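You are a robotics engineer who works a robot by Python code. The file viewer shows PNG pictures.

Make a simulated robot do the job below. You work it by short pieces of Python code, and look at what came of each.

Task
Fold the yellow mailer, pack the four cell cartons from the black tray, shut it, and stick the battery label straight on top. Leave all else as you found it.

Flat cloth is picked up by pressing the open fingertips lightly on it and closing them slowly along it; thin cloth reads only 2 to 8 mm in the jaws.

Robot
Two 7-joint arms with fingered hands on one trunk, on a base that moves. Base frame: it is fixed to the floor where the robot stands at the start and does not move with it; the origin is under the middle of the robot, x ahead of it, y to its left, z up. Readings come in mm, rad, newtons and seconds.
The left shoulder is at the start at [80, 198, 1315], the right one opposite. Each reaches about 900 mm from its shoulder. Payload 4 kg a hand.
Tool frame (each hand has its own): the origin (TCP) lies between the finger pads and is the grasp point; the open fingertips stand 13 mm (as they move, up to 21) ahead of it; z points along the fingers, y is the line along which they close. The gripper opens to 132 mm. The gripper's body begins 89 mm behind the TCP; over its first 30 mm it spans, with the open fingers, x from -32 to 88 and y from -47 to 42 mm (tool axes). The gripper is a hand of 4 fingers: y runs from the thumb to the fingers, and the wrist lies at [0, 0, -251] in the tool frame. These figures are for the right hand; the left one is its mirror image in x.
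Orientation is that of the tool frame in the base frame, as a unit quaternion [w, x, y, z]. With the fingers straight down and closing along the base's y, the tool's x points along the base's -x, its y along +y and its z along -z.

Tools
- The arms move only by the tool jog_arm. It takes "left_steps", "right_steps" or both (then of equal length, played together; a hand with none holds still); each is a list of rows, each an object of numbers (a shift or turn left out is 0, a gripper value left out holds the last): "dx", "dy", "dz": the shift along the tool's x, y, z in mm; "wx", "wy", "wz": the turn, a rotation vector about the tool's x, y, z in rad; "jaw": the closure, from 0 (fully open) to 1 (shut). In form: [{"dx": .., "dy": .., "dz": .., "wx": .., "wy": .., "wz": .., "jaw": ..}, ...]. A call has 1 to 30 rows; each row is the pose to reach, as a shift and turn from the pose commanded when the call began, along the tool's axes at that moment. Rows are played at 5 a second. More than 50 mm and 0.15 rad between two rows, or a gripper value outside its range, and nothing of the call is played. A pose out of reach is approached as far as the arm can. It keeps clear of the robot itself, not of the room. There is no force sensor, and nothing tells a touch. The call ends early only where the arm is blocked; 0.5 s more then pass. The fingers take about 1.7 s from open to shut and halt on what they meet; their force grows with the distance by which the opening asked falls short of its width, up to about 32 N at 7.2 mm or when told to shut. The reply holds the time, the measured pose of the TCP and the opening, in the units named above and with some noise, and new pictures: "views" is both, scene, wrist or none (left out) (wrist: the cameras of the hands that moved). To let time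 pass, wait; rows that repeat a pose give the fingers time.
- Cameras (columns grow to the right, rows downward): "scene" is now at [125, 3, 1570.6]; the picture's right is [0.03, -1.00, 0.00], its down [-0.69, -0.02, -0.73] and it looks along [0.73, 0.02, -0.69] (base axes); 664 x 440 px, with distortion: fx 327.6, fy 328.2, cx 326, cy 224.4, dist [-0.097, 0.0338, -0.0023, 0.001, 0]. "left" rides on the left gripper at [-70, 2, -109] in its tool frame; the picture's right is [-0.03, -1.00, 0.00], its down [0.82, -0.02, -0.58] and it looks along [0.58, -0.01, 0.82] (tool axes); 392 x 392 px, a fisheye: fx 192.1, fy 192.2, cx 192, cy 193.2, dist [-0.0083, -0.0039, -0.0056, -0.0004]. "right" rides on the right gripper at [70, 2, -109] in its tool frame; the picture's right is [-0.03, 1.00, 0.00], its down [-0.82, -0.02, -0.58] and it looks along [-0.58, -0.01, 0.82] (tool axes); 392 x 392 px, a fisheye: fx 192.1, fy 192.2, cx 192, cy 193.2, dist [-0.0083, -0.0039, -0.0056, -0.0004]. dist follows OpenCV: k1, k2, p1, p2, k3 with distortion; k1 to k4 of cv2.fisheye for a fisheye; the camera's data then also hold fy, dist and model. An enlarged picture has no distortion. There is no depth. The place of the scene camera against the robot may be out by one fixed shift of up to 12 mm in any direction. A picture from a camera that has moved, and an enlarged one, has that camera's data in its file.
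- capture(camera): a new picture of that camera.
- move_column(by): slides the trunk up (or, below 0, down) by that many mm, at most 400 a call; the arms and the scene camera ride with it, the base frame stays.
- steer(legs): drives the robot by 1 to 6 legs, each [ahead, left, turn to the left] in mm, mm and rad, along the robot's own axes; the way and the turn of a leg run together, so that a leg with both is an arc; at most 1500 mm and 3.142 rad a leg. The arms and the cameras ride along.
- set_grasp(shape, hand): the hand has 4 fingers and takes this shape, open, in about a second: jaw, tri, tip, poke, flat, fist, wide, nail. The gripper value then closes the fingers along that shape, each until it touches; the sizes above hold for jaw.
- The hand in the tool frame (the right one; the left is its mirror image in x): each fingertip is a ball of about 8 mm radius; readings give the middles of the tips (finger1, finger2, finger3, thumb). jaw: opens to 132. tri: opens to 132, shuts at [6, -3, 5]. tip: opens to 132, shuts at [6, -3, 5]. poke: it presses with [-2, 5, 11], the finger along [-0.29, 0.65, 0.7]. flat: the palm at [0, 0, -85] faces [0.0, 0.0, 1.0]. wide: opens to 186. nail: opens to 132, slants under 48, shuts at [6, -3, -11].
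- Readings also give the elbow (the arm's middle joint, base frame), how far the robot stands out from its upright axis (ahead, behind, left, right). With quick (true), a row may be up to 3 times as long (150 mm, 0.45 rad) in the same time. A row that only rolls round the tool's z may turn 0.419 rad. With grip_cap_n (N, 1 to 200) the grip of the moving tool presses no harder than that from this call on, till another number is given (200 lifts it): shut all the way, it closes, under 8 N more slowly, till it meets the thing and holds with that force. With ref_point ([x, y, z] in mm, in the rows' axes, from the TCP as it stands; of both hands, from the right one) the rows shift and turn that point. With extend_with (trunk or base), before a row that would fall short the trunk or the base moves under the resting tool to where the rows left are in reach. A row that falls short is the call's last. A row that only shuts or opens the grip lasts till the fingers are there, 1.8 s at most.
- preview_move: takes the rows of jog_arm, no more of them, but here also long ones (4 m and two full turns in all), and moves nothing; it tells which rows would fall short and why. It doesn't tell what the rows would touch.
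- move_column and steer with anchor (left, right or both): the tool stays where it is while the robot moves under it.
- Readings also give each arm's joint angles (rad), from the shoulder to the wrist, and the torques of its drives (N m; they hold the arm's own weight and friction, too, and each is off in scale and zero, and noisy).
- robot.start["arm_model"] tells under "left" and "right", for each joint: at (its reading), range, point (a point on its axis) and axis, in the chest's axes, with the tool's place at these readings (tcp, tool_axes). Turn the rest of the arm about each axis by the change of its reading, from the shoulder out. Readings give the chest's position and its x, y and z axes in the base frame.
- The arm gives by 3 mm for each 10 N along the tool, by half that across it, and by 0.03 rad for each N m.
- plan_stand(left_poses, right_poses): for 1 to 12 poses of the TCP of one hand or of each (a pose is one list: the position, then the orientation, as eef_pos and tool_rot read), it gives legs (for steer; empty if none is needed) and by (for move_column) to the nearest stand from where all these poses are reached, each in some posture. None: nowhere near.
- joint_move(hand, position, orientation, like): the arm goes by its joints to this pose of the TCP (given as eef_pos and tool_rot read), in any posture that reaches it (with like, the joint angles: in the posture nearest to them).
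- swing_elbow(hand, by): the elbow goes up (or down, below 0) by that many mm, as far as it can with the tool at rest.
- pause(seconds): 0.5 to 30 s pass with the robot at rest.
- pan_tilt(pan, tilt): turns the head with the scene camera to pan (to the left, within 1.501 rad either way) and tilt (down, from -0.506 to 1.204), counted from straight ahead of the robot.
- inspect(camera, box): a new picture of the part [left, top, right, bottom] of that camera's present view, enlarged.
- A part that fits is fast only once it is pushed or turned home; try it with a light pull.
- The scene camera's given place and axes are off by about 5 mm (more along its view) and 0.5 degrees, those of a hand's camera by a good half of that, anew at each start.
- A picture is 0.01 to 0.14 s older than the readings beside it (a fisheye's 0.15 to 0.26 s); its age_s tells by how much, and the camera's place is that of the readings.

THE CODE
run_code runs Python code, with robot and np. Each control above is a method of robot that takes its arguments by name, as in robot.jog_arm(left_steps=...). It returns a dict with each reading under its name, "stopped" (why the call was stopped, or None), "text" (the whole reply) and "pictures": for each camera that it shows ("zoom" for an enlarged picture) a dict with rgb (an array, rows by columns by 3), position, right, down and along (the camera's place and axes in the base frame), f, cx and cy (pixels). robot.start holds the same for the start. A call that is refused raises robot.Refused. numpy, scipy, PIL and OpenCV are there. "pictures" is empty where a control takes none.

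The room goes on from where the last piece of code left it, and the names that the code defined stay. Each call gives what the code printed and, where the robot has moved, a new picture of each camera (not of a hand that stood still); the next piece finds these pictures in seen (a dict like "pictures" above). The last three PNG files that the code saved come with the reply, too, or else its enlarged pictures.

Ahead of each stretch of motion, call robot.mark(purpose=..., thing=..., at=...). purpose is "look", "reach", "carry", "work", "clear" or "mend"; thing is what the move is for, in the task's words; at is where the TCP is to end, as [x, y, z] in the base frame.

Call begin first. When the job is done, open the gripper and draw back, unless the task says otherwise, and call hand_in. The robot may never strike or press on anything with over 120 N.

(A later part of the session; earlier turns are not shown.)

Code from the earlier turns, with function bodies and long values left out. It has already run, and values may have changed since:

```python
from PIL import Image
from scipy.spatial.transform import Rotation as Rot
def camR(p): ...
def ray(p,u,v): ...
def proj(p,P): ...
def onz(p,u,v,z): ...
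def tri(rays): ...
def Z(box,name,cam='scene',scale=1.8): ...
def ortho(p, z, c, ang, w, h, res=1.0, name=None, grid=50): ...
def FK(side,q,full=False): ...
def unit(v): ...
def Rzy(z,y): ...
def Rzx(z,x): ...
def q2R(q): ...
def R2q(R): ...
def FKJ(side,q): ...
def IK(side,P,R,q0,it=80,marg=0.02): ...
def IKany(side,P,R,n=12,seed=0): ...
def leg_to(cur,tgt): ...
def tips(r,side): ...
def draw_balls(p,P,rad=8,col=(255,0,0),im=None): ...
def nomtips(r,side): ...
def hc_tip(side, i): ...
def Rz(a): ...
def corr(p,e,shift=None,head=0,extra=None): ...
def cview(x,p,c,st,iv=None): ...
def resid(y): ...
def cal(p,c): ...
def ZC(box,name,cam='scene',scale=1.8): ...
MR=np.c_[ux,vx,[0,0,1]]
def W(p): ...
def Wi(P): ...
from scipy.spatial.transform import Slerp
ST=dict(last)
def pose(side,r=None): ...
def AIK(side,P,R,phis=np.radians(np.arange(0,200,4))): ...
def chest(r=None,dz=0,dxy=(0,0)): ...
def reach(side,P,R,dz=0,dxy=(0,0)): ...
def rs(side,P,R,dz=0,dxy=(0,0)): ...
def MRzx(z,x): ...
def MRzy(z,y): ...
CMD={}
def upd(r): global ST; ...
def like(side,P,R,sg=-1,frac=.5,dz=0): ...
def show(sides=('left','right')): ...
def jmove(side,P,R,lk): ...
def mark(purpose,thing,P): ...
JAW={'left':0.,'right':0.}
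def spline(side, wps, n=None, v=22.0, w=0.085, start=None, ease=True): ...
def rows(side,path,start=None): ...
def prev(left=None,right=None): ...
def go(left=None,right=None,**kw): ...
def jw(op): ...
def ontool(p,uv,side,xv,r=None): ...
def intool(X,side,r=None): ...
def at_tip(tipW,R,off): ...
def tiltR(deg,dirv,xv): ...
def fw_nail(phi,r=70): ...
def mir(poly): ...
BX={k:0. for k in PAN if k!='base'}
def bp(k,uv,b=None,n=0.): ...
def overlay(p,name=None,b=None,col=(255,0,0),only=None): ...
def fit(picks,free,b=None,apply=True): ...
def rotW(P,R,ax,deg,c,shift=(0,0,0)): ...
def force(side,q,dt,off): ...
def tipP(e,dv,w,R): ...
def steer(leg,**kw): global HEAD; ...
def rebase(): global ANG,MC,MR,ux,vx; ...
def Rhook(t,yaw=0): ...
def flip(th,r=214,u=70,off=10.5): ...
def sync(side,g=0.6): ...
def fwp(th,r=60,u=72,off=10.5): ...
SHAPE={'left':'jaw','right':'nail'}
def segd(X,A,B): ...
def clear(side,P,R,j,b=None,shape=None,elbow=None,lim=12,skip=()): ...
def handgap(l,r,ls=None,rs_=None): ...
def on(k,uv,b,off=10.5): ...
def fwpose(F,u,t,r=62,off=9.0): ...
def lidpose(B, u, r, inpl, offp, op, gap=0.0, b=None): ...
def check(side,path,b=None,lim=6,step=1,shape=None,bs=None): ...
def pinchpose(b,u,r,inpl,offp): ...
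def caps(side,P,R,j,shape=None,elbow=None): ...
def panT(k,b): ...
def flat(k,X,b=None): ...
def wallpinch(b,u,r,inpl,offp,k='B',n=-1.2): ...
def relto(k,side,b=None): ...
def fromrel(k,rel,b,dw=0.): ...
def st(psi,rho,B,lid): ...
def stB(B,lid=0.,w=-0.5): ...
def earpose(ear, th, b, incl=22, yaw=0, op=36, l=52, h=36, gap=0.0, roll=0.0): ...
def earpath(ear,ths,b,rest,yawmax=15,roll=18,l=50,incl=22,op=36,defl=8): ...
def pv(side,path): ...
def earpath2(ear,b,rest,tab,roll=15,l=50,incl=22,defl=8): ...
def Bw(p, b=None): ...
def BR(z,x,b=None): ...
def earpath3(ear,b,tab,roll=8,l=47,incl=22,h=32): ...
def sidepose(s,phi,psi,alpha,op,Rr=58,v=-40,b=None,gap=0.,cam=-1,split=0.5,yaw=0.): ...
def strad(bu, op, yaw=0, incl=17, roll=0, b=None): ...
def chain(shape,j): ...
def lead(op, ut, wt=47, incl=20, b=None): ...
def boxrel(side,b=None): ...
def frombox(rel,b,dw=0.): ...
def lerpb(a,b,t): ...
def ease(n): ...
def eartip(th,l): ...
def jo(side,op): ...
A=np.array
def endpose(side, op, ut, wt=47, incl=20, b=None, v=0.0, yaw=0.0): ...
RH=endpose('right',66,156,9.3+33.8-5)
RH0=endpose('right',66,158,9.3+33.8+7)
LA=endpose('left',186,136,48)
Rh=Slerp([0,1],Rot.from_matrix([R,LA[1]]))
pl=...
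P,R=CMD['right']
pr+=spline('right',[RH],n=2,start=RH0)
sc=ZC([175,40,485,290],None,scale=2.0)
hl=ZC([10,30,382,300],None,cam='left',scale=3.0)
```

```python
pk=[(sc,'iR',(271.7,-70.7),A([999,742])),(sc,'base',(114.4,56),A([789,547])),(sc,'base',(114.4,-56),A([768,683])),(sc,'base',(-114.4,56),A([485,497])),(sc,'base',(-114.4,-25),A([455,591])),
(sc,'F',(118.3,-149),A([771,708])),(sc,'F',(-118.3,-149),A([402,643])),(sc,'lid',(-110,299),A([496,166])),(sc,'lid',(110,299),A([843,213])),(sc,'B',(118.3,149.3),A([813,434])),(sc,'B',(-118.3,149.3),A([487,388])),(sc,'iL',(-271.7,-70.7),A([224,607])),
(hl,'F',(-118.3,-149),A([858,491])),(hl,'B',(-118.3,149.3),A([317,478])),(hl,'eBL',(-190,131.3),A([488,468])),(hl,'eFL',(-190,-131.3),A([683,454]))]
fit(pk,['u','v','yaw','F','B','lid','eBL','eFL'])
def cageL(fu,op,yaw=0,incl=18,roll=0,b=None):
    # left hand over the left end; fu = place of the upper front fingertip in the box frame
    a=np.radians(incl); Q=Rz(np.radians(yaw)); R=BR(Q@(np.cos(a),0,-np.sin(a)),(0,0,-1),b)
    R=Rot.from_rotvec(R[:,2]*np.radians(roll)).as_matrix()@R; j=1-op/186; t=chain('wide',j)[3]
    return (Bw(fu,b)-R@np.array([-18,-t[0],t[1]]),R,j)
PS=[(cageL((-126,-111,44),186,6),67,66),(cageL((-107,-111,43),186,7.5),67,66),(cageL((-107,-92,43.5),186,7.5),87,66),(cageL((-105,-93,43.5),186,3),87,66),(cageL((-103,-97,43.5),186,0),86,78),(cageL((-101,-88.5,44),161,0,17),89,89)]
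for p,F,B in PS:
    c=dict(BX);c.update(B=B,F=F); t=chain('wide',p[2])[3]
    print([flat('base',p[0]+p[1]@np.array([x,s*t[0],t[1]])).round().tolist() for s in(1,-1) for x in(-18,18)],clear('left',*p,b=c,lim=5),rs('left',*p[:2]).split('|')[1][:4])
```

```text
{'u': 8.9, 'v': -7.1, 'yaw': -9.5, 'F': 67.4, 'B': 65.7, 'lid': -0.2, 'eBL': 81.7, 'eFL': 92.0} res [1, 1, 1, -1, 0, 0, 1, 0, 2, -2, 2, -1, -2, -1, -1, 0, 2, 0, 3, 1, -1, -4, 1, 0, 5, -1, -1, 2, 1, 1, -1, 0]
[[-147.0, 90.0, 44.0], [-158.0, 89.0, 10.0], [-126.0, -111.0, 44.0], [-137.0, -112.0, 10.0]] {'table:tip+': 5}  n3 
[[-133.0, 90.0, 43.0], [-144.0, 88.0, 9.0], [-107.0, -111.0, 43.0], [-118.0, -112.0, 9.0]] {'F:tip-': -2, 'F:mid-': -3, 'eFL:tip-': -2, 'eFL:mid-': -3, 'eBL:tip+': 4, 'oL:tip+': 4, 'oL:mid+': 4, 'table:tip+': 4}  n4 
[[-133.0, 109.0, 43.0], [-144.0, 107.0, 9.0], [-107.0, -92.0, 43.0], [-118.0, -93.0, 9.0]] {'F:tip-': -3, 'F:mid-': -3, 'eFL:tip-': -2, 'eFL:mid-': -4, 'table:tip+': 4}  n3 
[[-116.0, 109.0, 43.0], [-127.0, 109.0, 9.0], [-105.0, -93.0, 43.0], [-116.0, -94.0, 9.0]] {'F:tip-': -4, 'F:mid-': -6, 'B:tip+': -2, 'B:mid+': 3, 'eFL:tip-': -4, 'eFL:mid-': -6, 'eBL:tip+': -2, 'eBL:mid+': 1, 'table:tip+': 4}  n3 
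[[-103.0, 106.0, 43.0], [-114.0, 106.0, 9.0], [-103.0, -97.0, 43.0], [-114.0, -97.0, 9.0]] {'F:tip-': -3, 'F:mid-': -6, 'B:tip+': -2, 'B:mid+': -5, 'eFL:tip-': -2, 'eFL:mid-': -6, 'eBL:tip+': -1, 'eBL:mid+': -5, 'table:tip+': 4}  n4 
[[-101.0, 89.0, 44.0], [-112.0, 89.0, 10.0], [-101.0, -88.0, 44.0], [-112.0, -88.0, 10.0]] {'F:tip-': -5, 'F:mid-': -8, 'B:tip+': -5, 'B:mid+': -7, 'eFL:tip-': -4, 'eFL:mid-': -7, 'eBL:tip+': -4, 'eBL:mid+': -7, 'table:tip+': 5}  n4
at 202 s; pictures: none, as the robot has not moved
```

```python
sync('left',0.8)
wp=[cageL((-126,-113,44),186,6),cageL((-108,-113,43.5),186,7.5)]
pa=spline('left',wp,v=11)
pa+=spline('left',[cageL((-108,-91.5,43.5),186,7.5),cageL((-107,-92,43.5),186,2.5),cageL((-106,-98,44),186,0)],v=9,w=0.045,start=pa[-1])
pE=cageL((-101,-86.5,44),157,0,17)
pb=spline('left',[pE],n=5,start=pa[-1]); pb=[(p[0],p[1],q) for p,q in zip(pb,[0.08,pE[2],pE[2],pE[2],pE[2]])]; pa+=pb
print(len(pa),pv('left',pa))
mark('mend','front and back wall of the mailer',pE[0]); go(left=pa,grip_cap_n=4); r=upd(robot.pause(seconds=0.5)); show()
print(ST['left_fingertips'],[flat('base',t).round(1) for t in tips(ST,'left')])
c=dict(BX);c.update(B=91,F=91)
sc=ZC([175,40,485,290],None,scale=2.0); overlay(sc,'a.png',c)
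```

```text
16 every row is in reach
left tcp [-95.3   9.7  25.1] err [-1.8 -0.4 -1. ] rot [-1.  3.  6.] open 169.8 q [0.32, 0.7, 0.18, 0.24, 1.94, -2.37, 0.28] tq [-1.29, 17.04, 14.34, 4.04, 0.71, 0.02, -0.03]
   tips [[-80.5, 101.2, 44.3], [-89.3, 96.9, 9.3], [-115.8, -72.2, 8.9], [-114.0, -82.5, 44.7]]
right tcp [170.9 -35.3  27.4] err [-0.2 -0.4  4.4] rot [2. 5. 5.] open 65.8 q [0.46, -0.25, 1.0, 0.59, 1.93, -2.17, 0.45] tq [0.41, 6.86, 5.75, 2.26, -0.92, -0.34, 0.17]
   tips [[167.5, 5.4, 42.1], [178.3, 4.5, 8.7], [166.0, -76.0, 8.9], [153.9, -74.2, 42.3]]
[[-18.5, 92.6, -5.7], [17.4, 87.0, -3.0], [17.7, -84.2, -2.1], [-17.5, -94.1, -9.4]] [array([-106.1,   92.1,   44.3]), array([-114.1,   86.4,    9.3]), array([-112.3,  -84.8,    8.9]), array([-108.8,  -94.6,   44.7])]
at 207 s; pictures: scene, left, a.png
```

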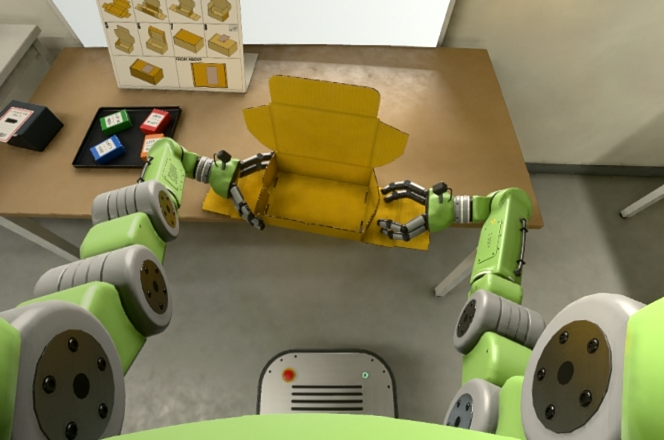

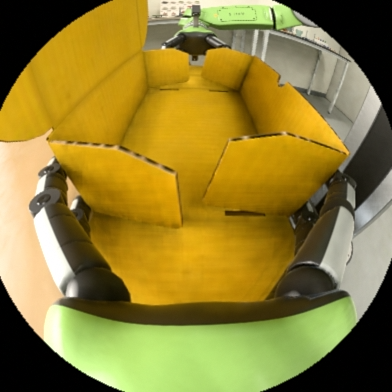

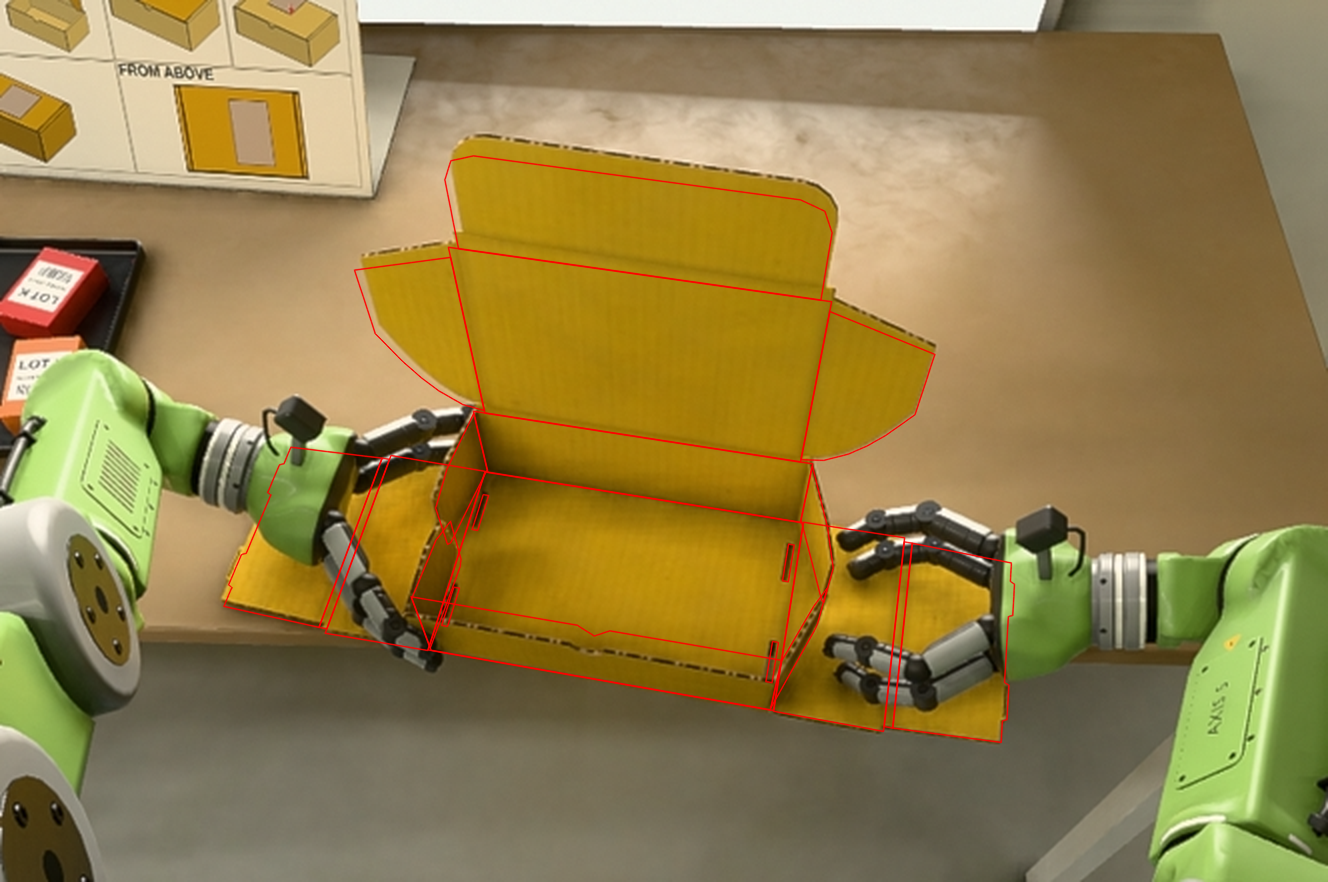

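```python
P,R=CMD['left']
mark('work','front and back wall of the mailer',P); go(left=[(P,R,JAW['left'])]*3,grip_cap_n=7); show(['left'])
print(ST['left_fingertips'],[flat('base',t).round(1) for t in tips(ST,'left')])
sc=ZC([175,40,485,290],None,scale=2.0); overlay(sc,'a.png',c)
```

```text
left tcp [-95.4  10.   25.1] err [-1.9 -0.1 -1. ] rot [-1.  4.  9.] open 166.2 q [0.32, 0.69, 0.18, 0.24, 1.94, -2.37, 0.28] tq [-1.48, 16.18, 14.55, 4.32, 0.7, 0.0, -0.07]
   tips [[-79.8, 96.5, 42.9], [-90.4, 96.0, 8.4], [-116.4, -71.7, 8.8], [-110.2, -78.1, 43.5]]
[[-17.7, 87.8, -3.5], [18.3, 85.8, -3.2], [18.1, -83.9, -2.7], [-17.2, -89.4, -6.2]] [array([-104.6,   87.6,   42.9]), array([-115. ,   85.4,    8.4]), array([-112.9,  -84.3,    8.8]), array([-105.8,  -89.7,   43.5])]
at 208 s; pictures: scene, left, a.png
```

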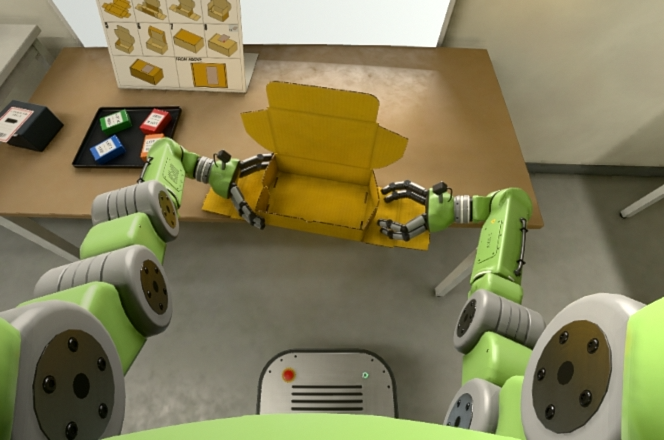

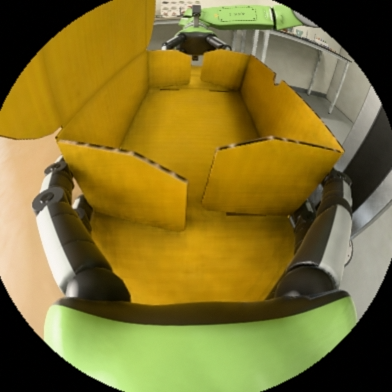

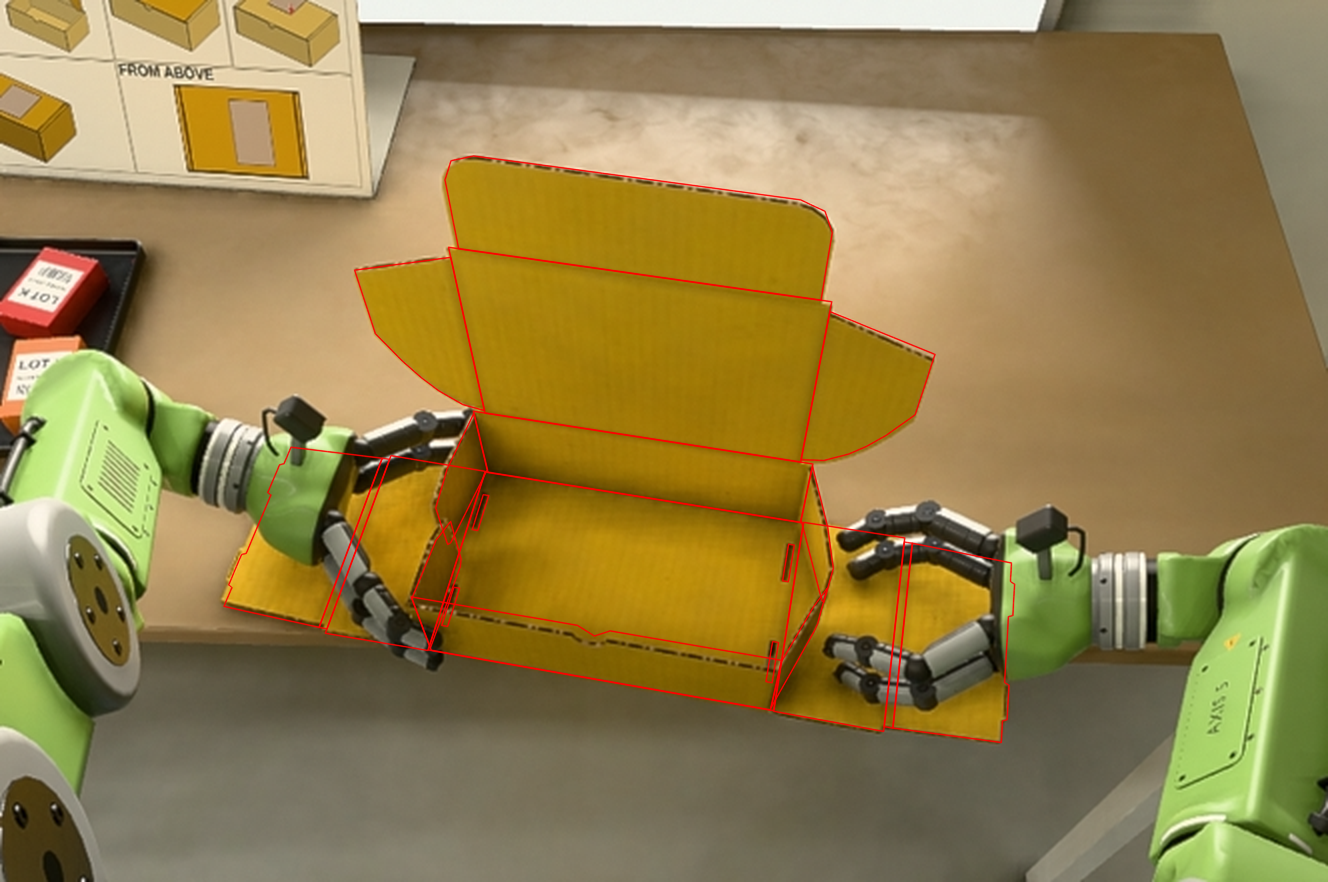

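```python
BX.update(B=91,F=86)
j66=JAW['right']
w1=endpose('right',66,155,48.5); wp=[endpose('right',66,125,48.5),endpose('right',66,100,48.5),endpose('right',72,89,48.5)]
wp=[(p[0],p[1],j66) for p in wp]
pa=[(w1[0],w1[1],j66)]; pa+=spline('right',wp,v=13,start=pa[-1]); print(len(pa),pv('right',pa))
mark('work','right ears of the mailer',wp[-1][0]); go(right=pa); show()
print([flat('base',t).round(1) for t in tips(ST,'left')],[flat('base',t).round(1) for t in tips(ST,'right')])
c=dict(BX);c.update(eFR=143,eBR=143)
sc=ZC([175,40,485,290],None,scale=2.0); overlay(sc,'a.png',c)
```

```text
7 every row is in reach
left tcp [-94.6  10.8  22.4] err [-1.   0.7 -3.7] rot [-1.  4.  9.] open 166.0 q [0.32, 0.69, 0.19, 0.24, 1.95, -2.37, 0.28] tq [-1.21, 16.82, 15.21, 4.43, 0.83, 0.26, -0.11]
   tips [[-78.3, 96.5, 40.7], [-89.6, 96.4, 5.9], [-115.5, -72.6, 6.7], [-109.3, -77.4, 40.8]]
right tcp [107.7 -24.   31.8] err [ 0.  -0.3 -1.6] rot [-3.  4. -7.] open 65.5 q [0.3, -0.32, 1.02, 0.68, 1.85, -1.96, 0.43] tq [0.06, 9.04, 8.54, 5.1, 0.85, 0.42, 0.13]
   tips [[104.9, 16.9, 46.3], [116.6, 17.4, 12.5], [102.3, -64.6, 13.5], [91.0, -61.2, 46.4]]
[array([-103.1,   87.9,   40.7]), array([-114.2,   85.9,    5.9]), array([-111.9,  -85.1,    6.7]), array([-105.1,  -88.7,   40.8])] [array([90.7, 39.5, 46.3]), array([102.1,  42. ,  12.5]), array([101.6, -41.3,  13.5]), array([ 89.9, -39.8,  46.4])]
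at 209 s; pictures: scene, right, a.png
```

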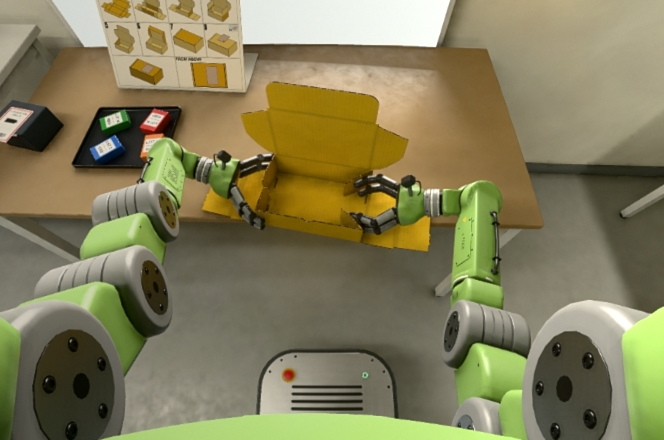

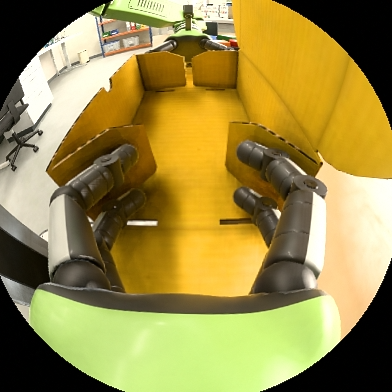

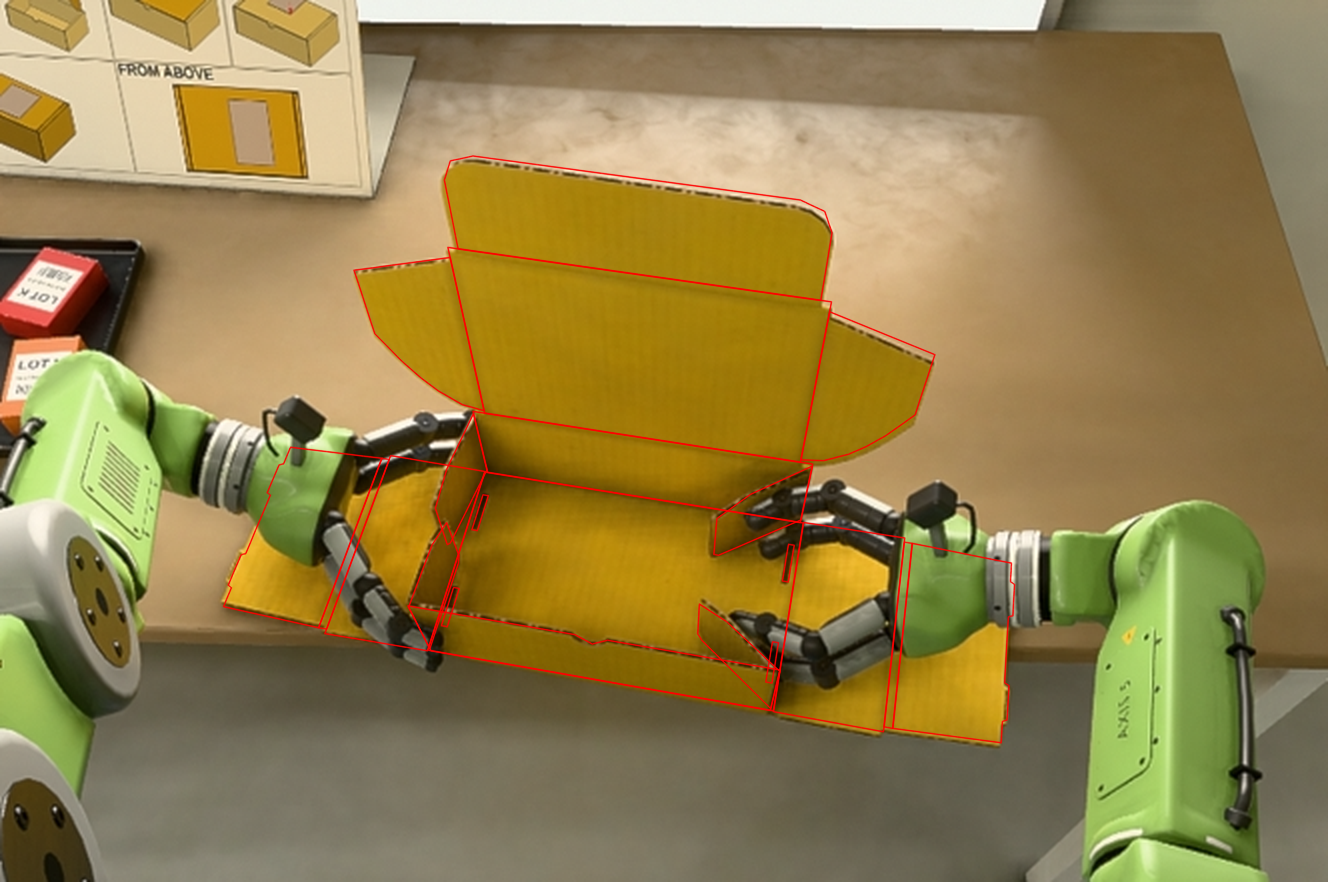

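```python
wp=[endpose('right',86,86,49.5),endpose('right',86,80,49.5)]
pa=spline('right',wp,n=3); pa=[(p[0],p[1],wp[0][2]) for p in pa]; pa+=[pa[-1]]
mark('work','right ears of the mailer',wp[-1][0]); go(right=pa); show()
print([flat('base',t).round(1) for t in tips(ST,'left')],[flat('base',t).round(1) for t in tips(ST,'right')])
c=dict(BX);c.update(eFR=160,eBR=160)
sc=ZC([175,40,485,290],None,scale=2.0); overlay(sc,'a.png',c)
```

```text
left tcp [-94.2  10.8  22.3] err [-0.7  0.7 -3.8] rot [-0.  3. 10.] open 166.7 q [0.32, 0.69, 0.19, 0.24, 1.95, -2.37, 0.28] tq [-0.87, 17.43, 14.83, 4.14, 0.71, 0.09, -0.04]
   tips [[-78.1, 96.5, 40.7], [-89.3, 96.5, 5.9], [-115.1, -72.6, 6.5], [-109.0, -77.4, 40.6]]
right tcp [ 98.3 -23.3  35.4] err [-0.6 -1.1  1. ] rot [-3.  4. -7.] open 56.5 q [0.27, -0.33, 1.03, 0.7, 1.84, -1.93, 0.43] tq [0.22, 8.75, 8.8, 5.03, 0.98, 0.34, 0.1]
   tips [[93.3, 12.0, 50.4], [105.0, 9.1, 17.3], [93.5, -56.5, 16.8], [80.6, -58.1, 51.2]]
[array([-102.9,   87.9,   40.7]), array([-113.9,   86. ,    5.9]), array([-111.5,  -85. ,    6.5]), array([-104.7,  -88.7,   40.6])] [array([80. , 32.8, 50.4]), array([92.1, 31.8, 17.3]), array([ 91.5, -34.8,  16.8]), array([ 79.1, -38.5,  51.2])]
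at 212 s; pictures: scene, right, a.png
```

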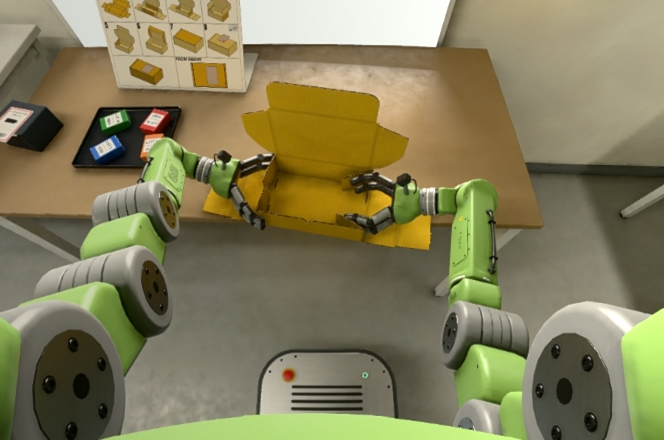

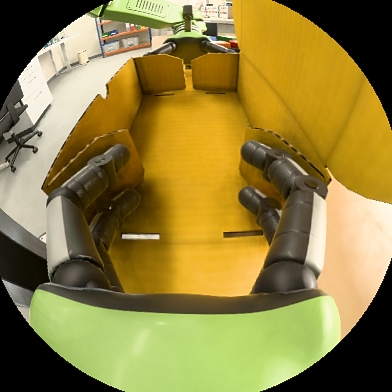

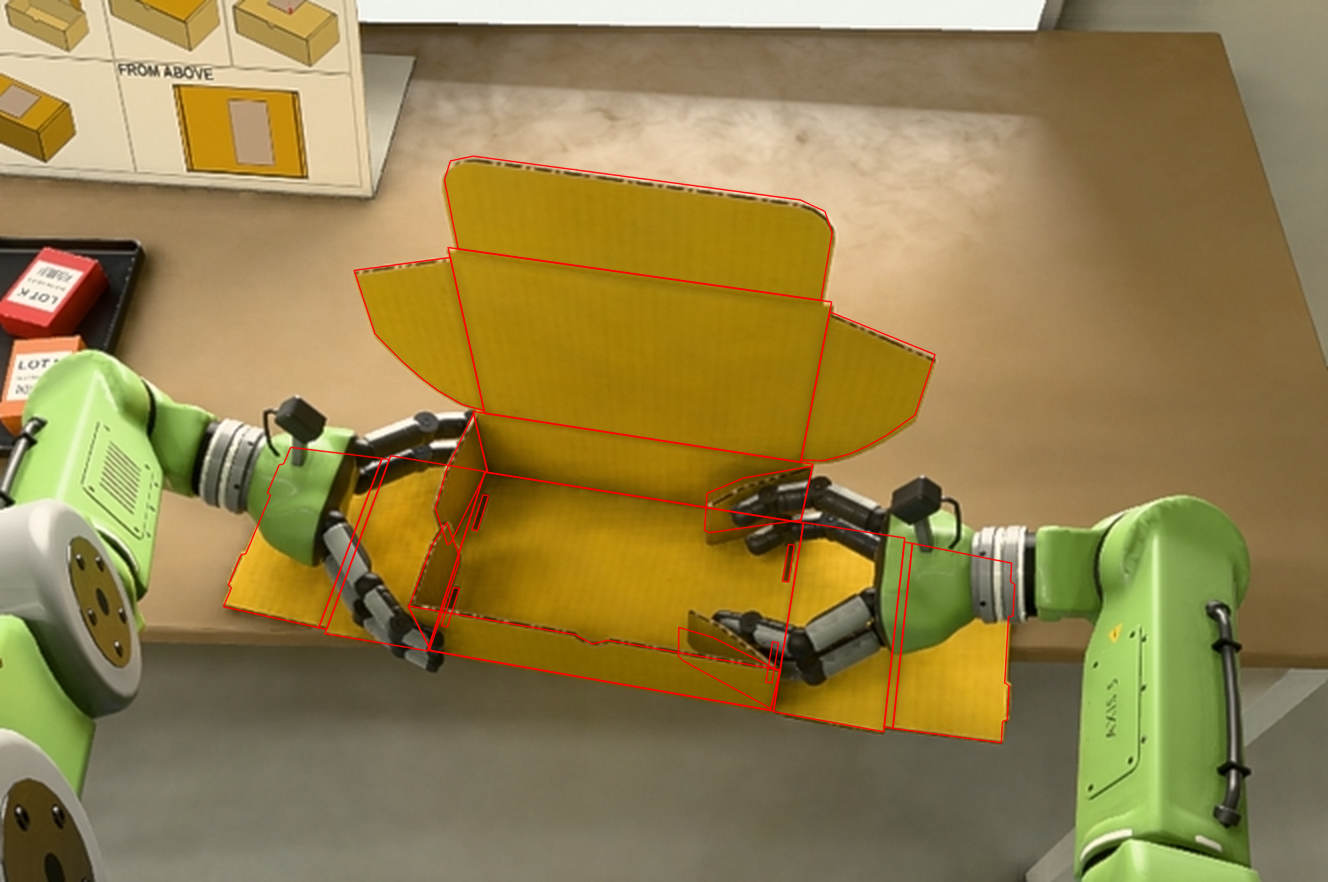

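```python
sc=ZC([175,40,485,290],None,scale=2.0); overlay(sc,'a.png',c)
hr=ZC([20,30,372,300],None,cam='right',scale=3.0); overlay(hr,'c.png',c)
```

```text
at 212 s; pictures: a.png, c.png
```

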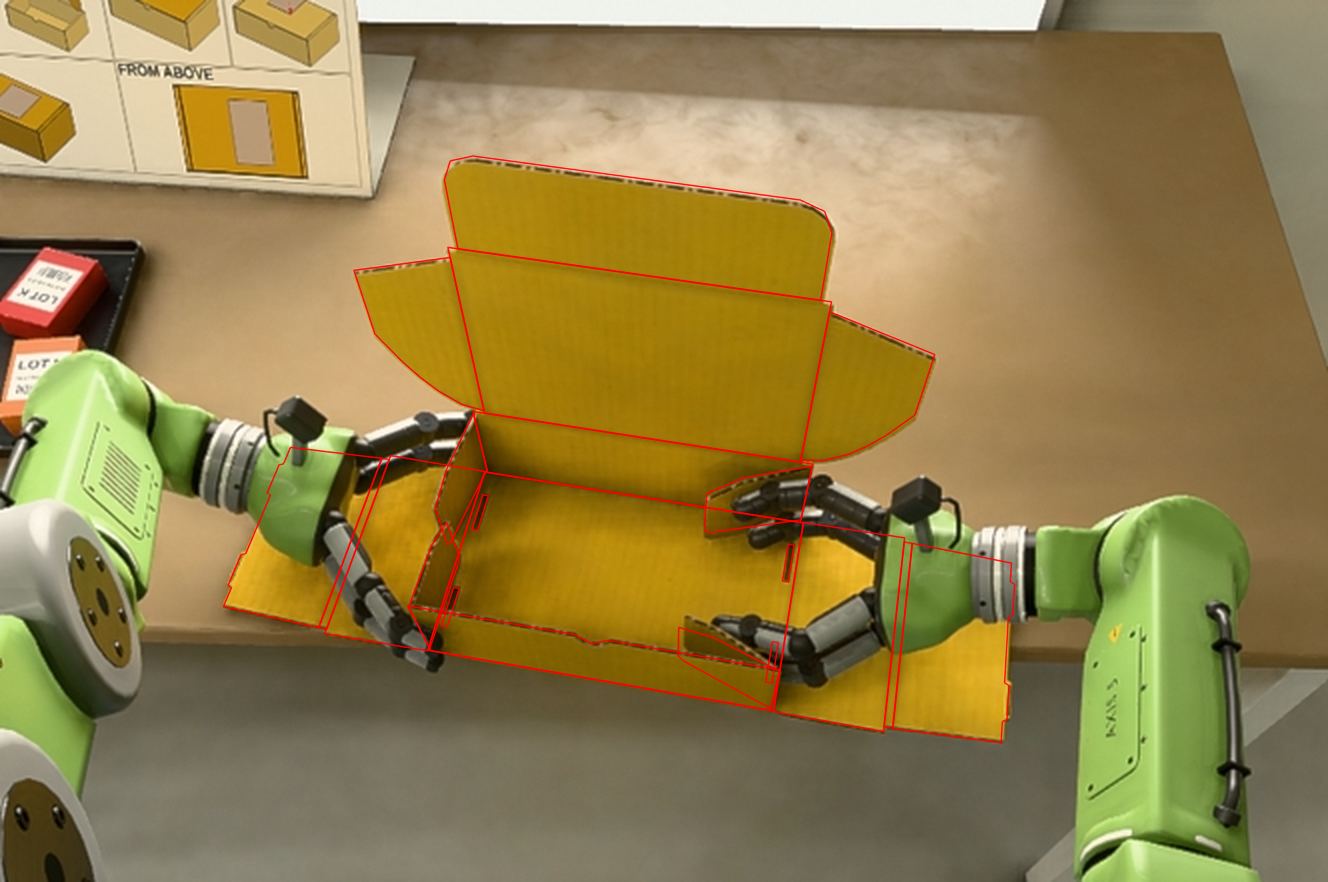

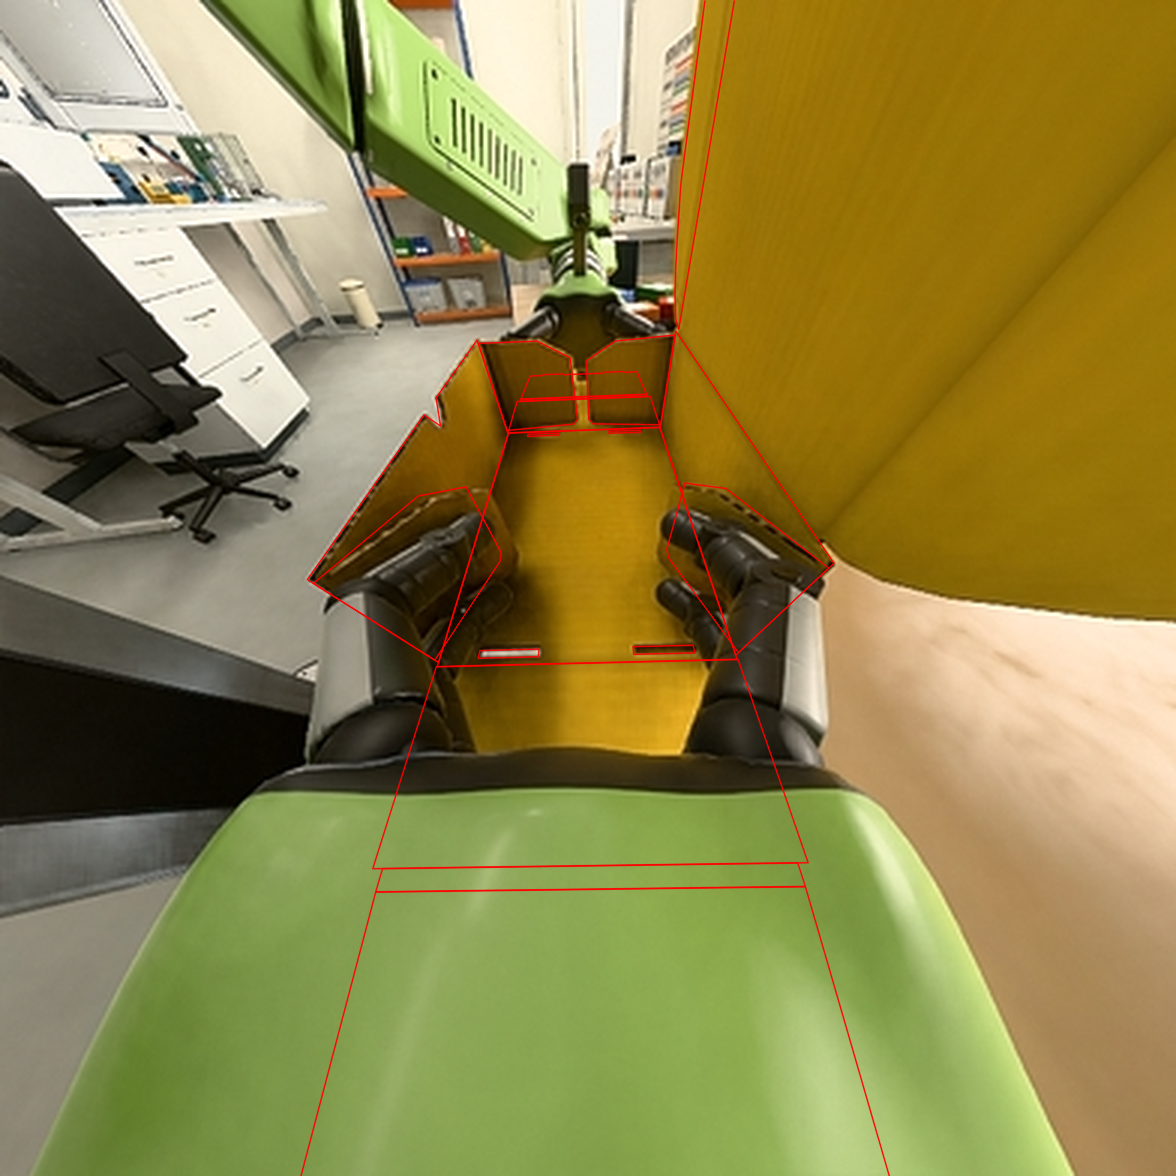

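```python
P,R=CMD['right']; Rb=MR@panT('base',BX)[0]
pa=[(P+Rb@A([-1,-3.,0]),R,JAW['right'])]
pa+=spline('right',[(P+Rb@A([30,0,0.]),R),(P+Rb@A([70,0,3.]),R),(P+Rb@A([108,-12,16.]),R)],v=16,start=pa[-1]); print(len(pa))
mark('clear','right ears of the mailer',pa[-1][0]); go(right=pa)
r=upd(robot.set_grasp(shape='jaw',hand='right')); JAW['right']=0.; SHAPE['right']='jaw'; show()
print([flat('base',t).round(1) for t in tips(ST,'left')])
BX.update(eFR=85,eBR=88)
sc=ZC([175,40,485,290],None,scale=2.0); overlay(sc,'a.png')
```

```text
10
left tcp [-92.9   9.4  23.2] err [ 0.6 -0.8 -2.9] rot [-1.  3.  6.] open 165.6 q [0.32, 0.69, 0.19, 0.24, 1.95, -2.37, 0.28] tq [0.0, 17.19, 15.49, 4.44, 0.81, 0.36, -0.05]
   tips [[-76.4, 95.0, 41.5], [-87.8, 93.0, 7.1], [-114.4, -72.7, 6.7], [-107.9, -78.7, 41.6]]
right tcp [202.3 -52.2  51.3] err [-1.  -0.4  0.9] rot [-4.  2. -3.] open 128.9 q [0.56, -0.32, 1.13, 0.6, 2.02, -2.33, 0.57] tq [0.74, 9.11, 9.21, 4.76, 0.89, 0.4, 0.11]
   tips [[204.5, 22.8, 65.9], [216.0, 20.6, 32.6], [190.3, -125.4, 32.9], [178.0, -121.7, 66.8]]
[array([-101. ,   86.7,   41.5]), array([-111.9,   82.8,    7.1]), array([-110.8,  -85. ,    6.7]), array([-103.5,  -89.9,   41.6])]
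at 215 s; pictures: scene, right, a.png
```

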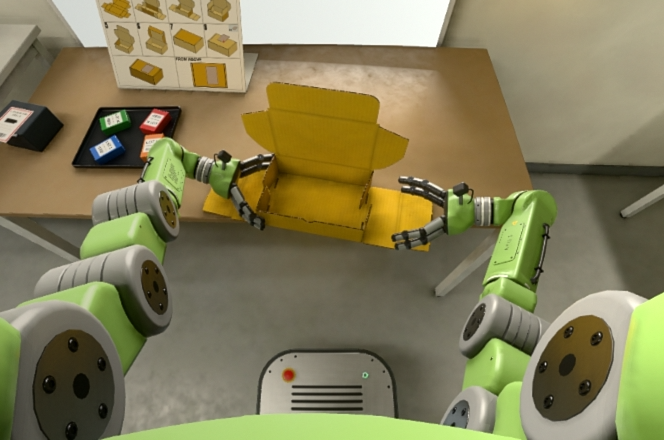

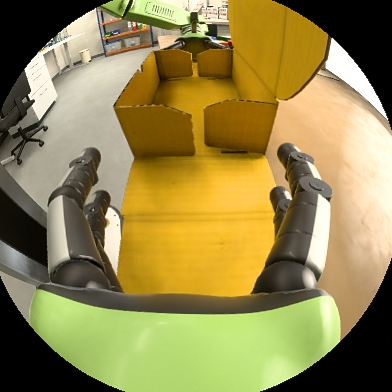

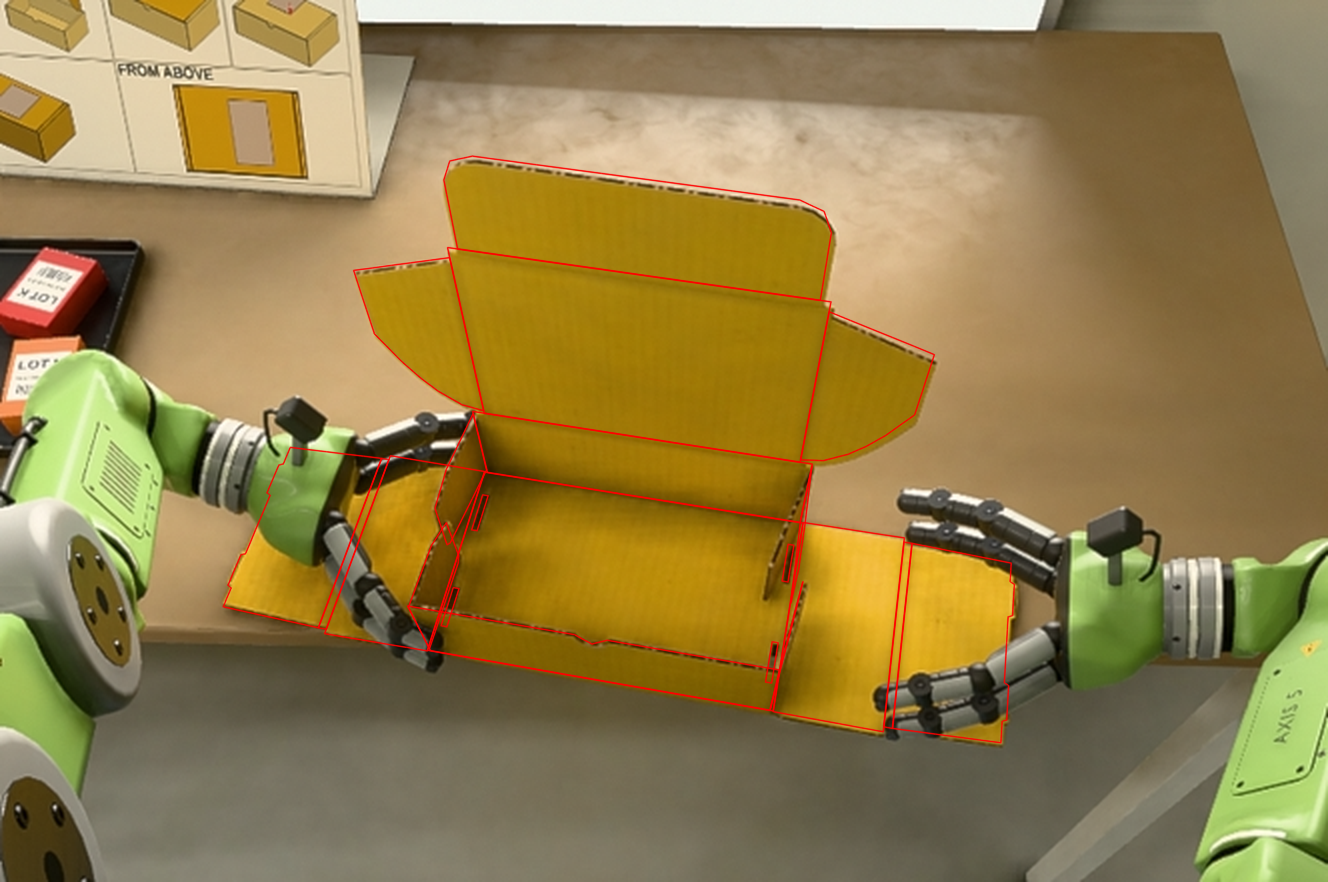

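```python
BX.update(u=9.6,v=-7.8,eBR=102)
s0,c=sidepose(1,0,0,14,58,v=-46,yaw=4,gap=7); print(flat('base',s0[0]).round(),clear('right',*s0,lim=25))
Rh=Slerp([0,1],Rot.from_matrix([CMD['right'][1],s0[1]]))
pa=spline('right',[(Bw((222,-60,68)),Rh(0.15).as_matrix(),jw(58)),(Bw((242,-118,50)),Rh(0.65).as_matrix()),(Bw((256,-124,-15)),s0[1]),(s0[0]+Rb@A([0,-52,0.]),s0[1]),s0],v=25,w=0.12)
print(len(pa)); check('right',pa,lim=9); print(pv('right',pa))
lag=[(p[0],p[1],pa[max(i-3,0)][2] if i>=3 else 0.) for i,p in enumerate(pa)]; check('right',lag,lim=5)
LIFT=[(3,15,-46,4),(15,19,-43,3),(30,24,-38,2),(50,31,-30,0),(70,38,-22,0),(90,46,-18,0)]
wp=[];cs=[]
for phi,al,v,yaw in LIFT:
    p,c=sidepose(1,phi,0,al,58,v=v,yaw=yaw); wp.append(p);cs.append(c); print(flat('base',p[0]).round(),clear('right',*p,b=c,lim=10))
print(pv('right',pa+spline('right',wp,start=s0,v=20)))
```

```text
[266. -47. -69.] {'iR:tip+': 11, 'iR:mid+': 6, 'table:tip+': 18}
23
   right 20 {'iR:mid+': 8}
   right 21 {'iR:mid+': 7}
   right 22 {'iR:mid+': 6}
every row is in reach
[268. -47. -54.] {'iR:tip+': 4, 'iR:mid+': 0}
[271. -44. -21.] {'iR:tip+': 3, 'iR:mid+': 0}
[264. -39.  18.] {'iR:tip+': 2, 'iR:mid+': 0}
[239. -30.  63.] {'iR:tip+': 2, 'iR:mid+': 0}
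[202. -22.  95.] {'iR:tip+': 0, 'iR:mid+': 1}
[160. -18. 110.] {'iR:tip+': 0, 'iR:mid+': 5}
every row is in reach
at 215 s; pictures: scene
```

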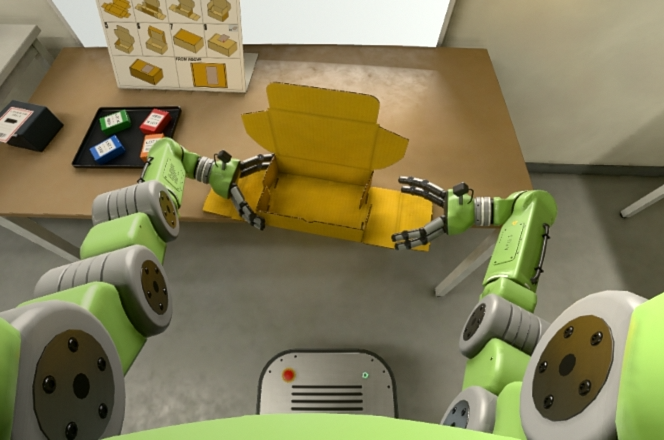

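```python
mark('reach','right side wall of the mailer',s0[0]); go(right=pa,grip_cap_n=20)
LIFT=[(3,15,-46,4),(15,19,-44,3),(30,24,-41,2)]
wp=[];cs=[]
for phi,al,v,yaw in LIFT:
    p,c=sidepose(1,phi,0,al,58,v=v,yaw=yaw); wp.append((p[0],p[1],JAW['right']));cs.append(c)
pb=spline('right',wp,v=14); print(len(pb))
mark('work','right side wall of the mailer',wp[-1][0]); go(right=pb); show()
print([flat('base',t).round(1) for t in tips(ST,'left')])
sc=ZC([175,40,505,300],None,scale=2.0); overlay(sc,'a.png',cs[-1])
```

```text
8
left tcp [-93.2   9.3  23.5] err [ 0.3 -0.8 -2.6] rot [-1.  3.  6.] open 166.8 q [0.32, 0.72, 0.15, 0.24, 1.94, -2.36, 0.26] tq [-1.31, 17.29, 14.22, 4.37, 0.47, 0.13, -0.03]
   tips [[-77.9, 94.7, 41.0], [-87.3, 93.2, 6.5], [-115.4, -72.4, 6.9], [-108.3, -78.8, 41.9]]
right tcp [262.7 -93.3  17.3] err [-0.3 -0.9 -0.8] rot [ 1. -1. -2.] open 58.4 q [0.74, -0.3, 0.96, 0.74, 2.05, -2.54, -0.94] tq [0.24, 8.66, 8.45, 5.08, 1.03, 0.58, 0.18]
   tips [[238.6, -106.2, 48.4], [247.5, -70.5, 49.2], [276.5, -78.0, -18.2], [269.0, -113.3, -18.2]]
[array([-103.2,   86.7,   41. ]), array([-112.2,   83.6,    6.5]), array([-112.7,  -84.3,    6.9]), array([-104.6,  -89.4,   41.9])]
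at 222 s; pictures: scene, right, a.png
```

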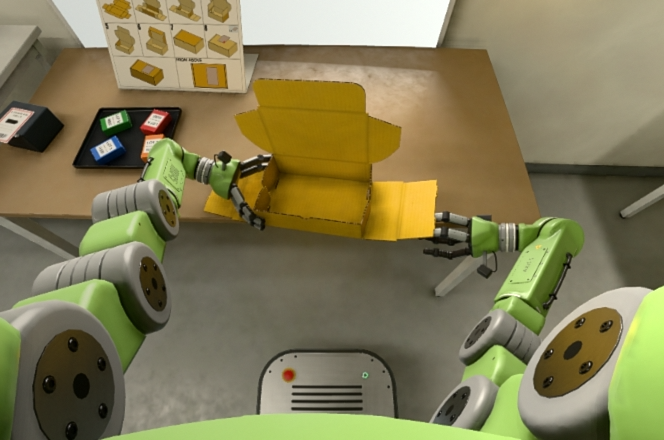

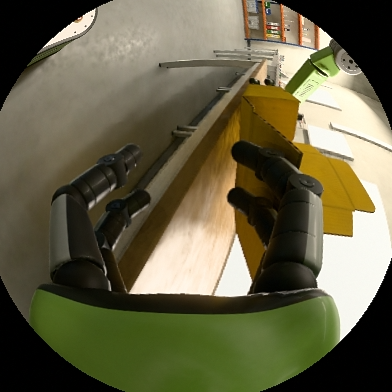

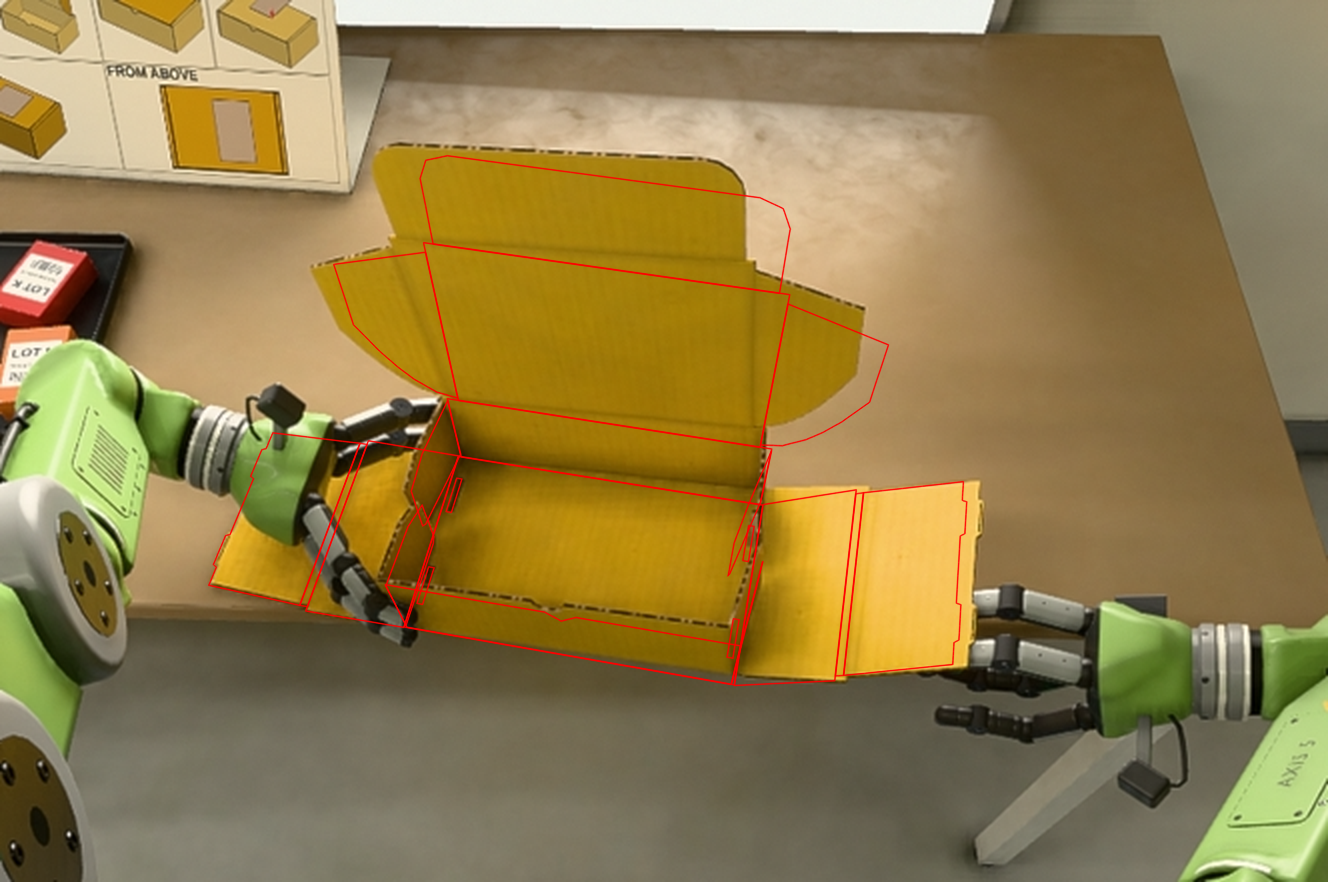

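```python
pk=[(sc,'iR',(271.7,-70.7),A([969,666])),(sc,'iR',(271.7,70.7),A([979,482])),(sc,'oR',(194.5,-77.6),A([846,680])),(sc,'oR',(194.5,77.6),A([868,487])),
(sc,'F',(118.3,-149),A([729,627])),(sc,'F',(-118.3,-149),A([379,580])),(sc,'lid',(-110,299),A([388,238])),(sc,'lid',(110,299),A([755,261])),(sc,'B',(118.3,149.3),A([765,427])),(sc,'B',(-118.3,149.3),A([440,398])),(sc,'wL',(-173.5,269.7),A([311,267])),(sc,'wR',(173.5,269.7),A([864,309])),(sc,'F',(118.3,-76.5),A([739,674]))]
b=dict(BX);b.update(oR=20)
b=fit(pk,['u','v','w','yaw','pitch','roll','F','B','oR'],b=b,apply=False); overlay(sc,'a.png',b)
print([bp('base',x,b).round(1) for x in((-120,-76),(-120,76),(120,-76),(120,76))]); print([flat('base',t,b).round(1) for t in tips(ST,'left')])
hr=ZC([150,40,350,280],None,cam='right',scale=3.0); overlay(hr,'c.png',b)
```

```text
{'u': 10.8, 'v': -10.3, 'w': 11.5, 'yaw': -10.0, 'pitch': -0.3, 'roll': 6.2, 'F': 89.2, 'B': 90.2, 'oR': 16.6} res [0, 3, 2, 1, -1, -3, 0, -5, 3, -1, -1, 1, 2, 0, 0, 0, 1, 2, 0, 1, 0, 1, 1, -2, -5, 0]
[array([-119.8,  -64.4,   -2.2]), array([-93.5,  85.3,  -1.5]), array([ 115.1, -105.9,   23.8]), array([141.5,  43.8,  24.5])]
[array([-101.7,   88.2,   40.7]), array([-114.5,   84.8,    7.4]), array([-113.3,  -83.1,    8.5]), array([-101.4,  -88. ,   42.4])]
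at 222 s; pictures: a.png, c.png
```

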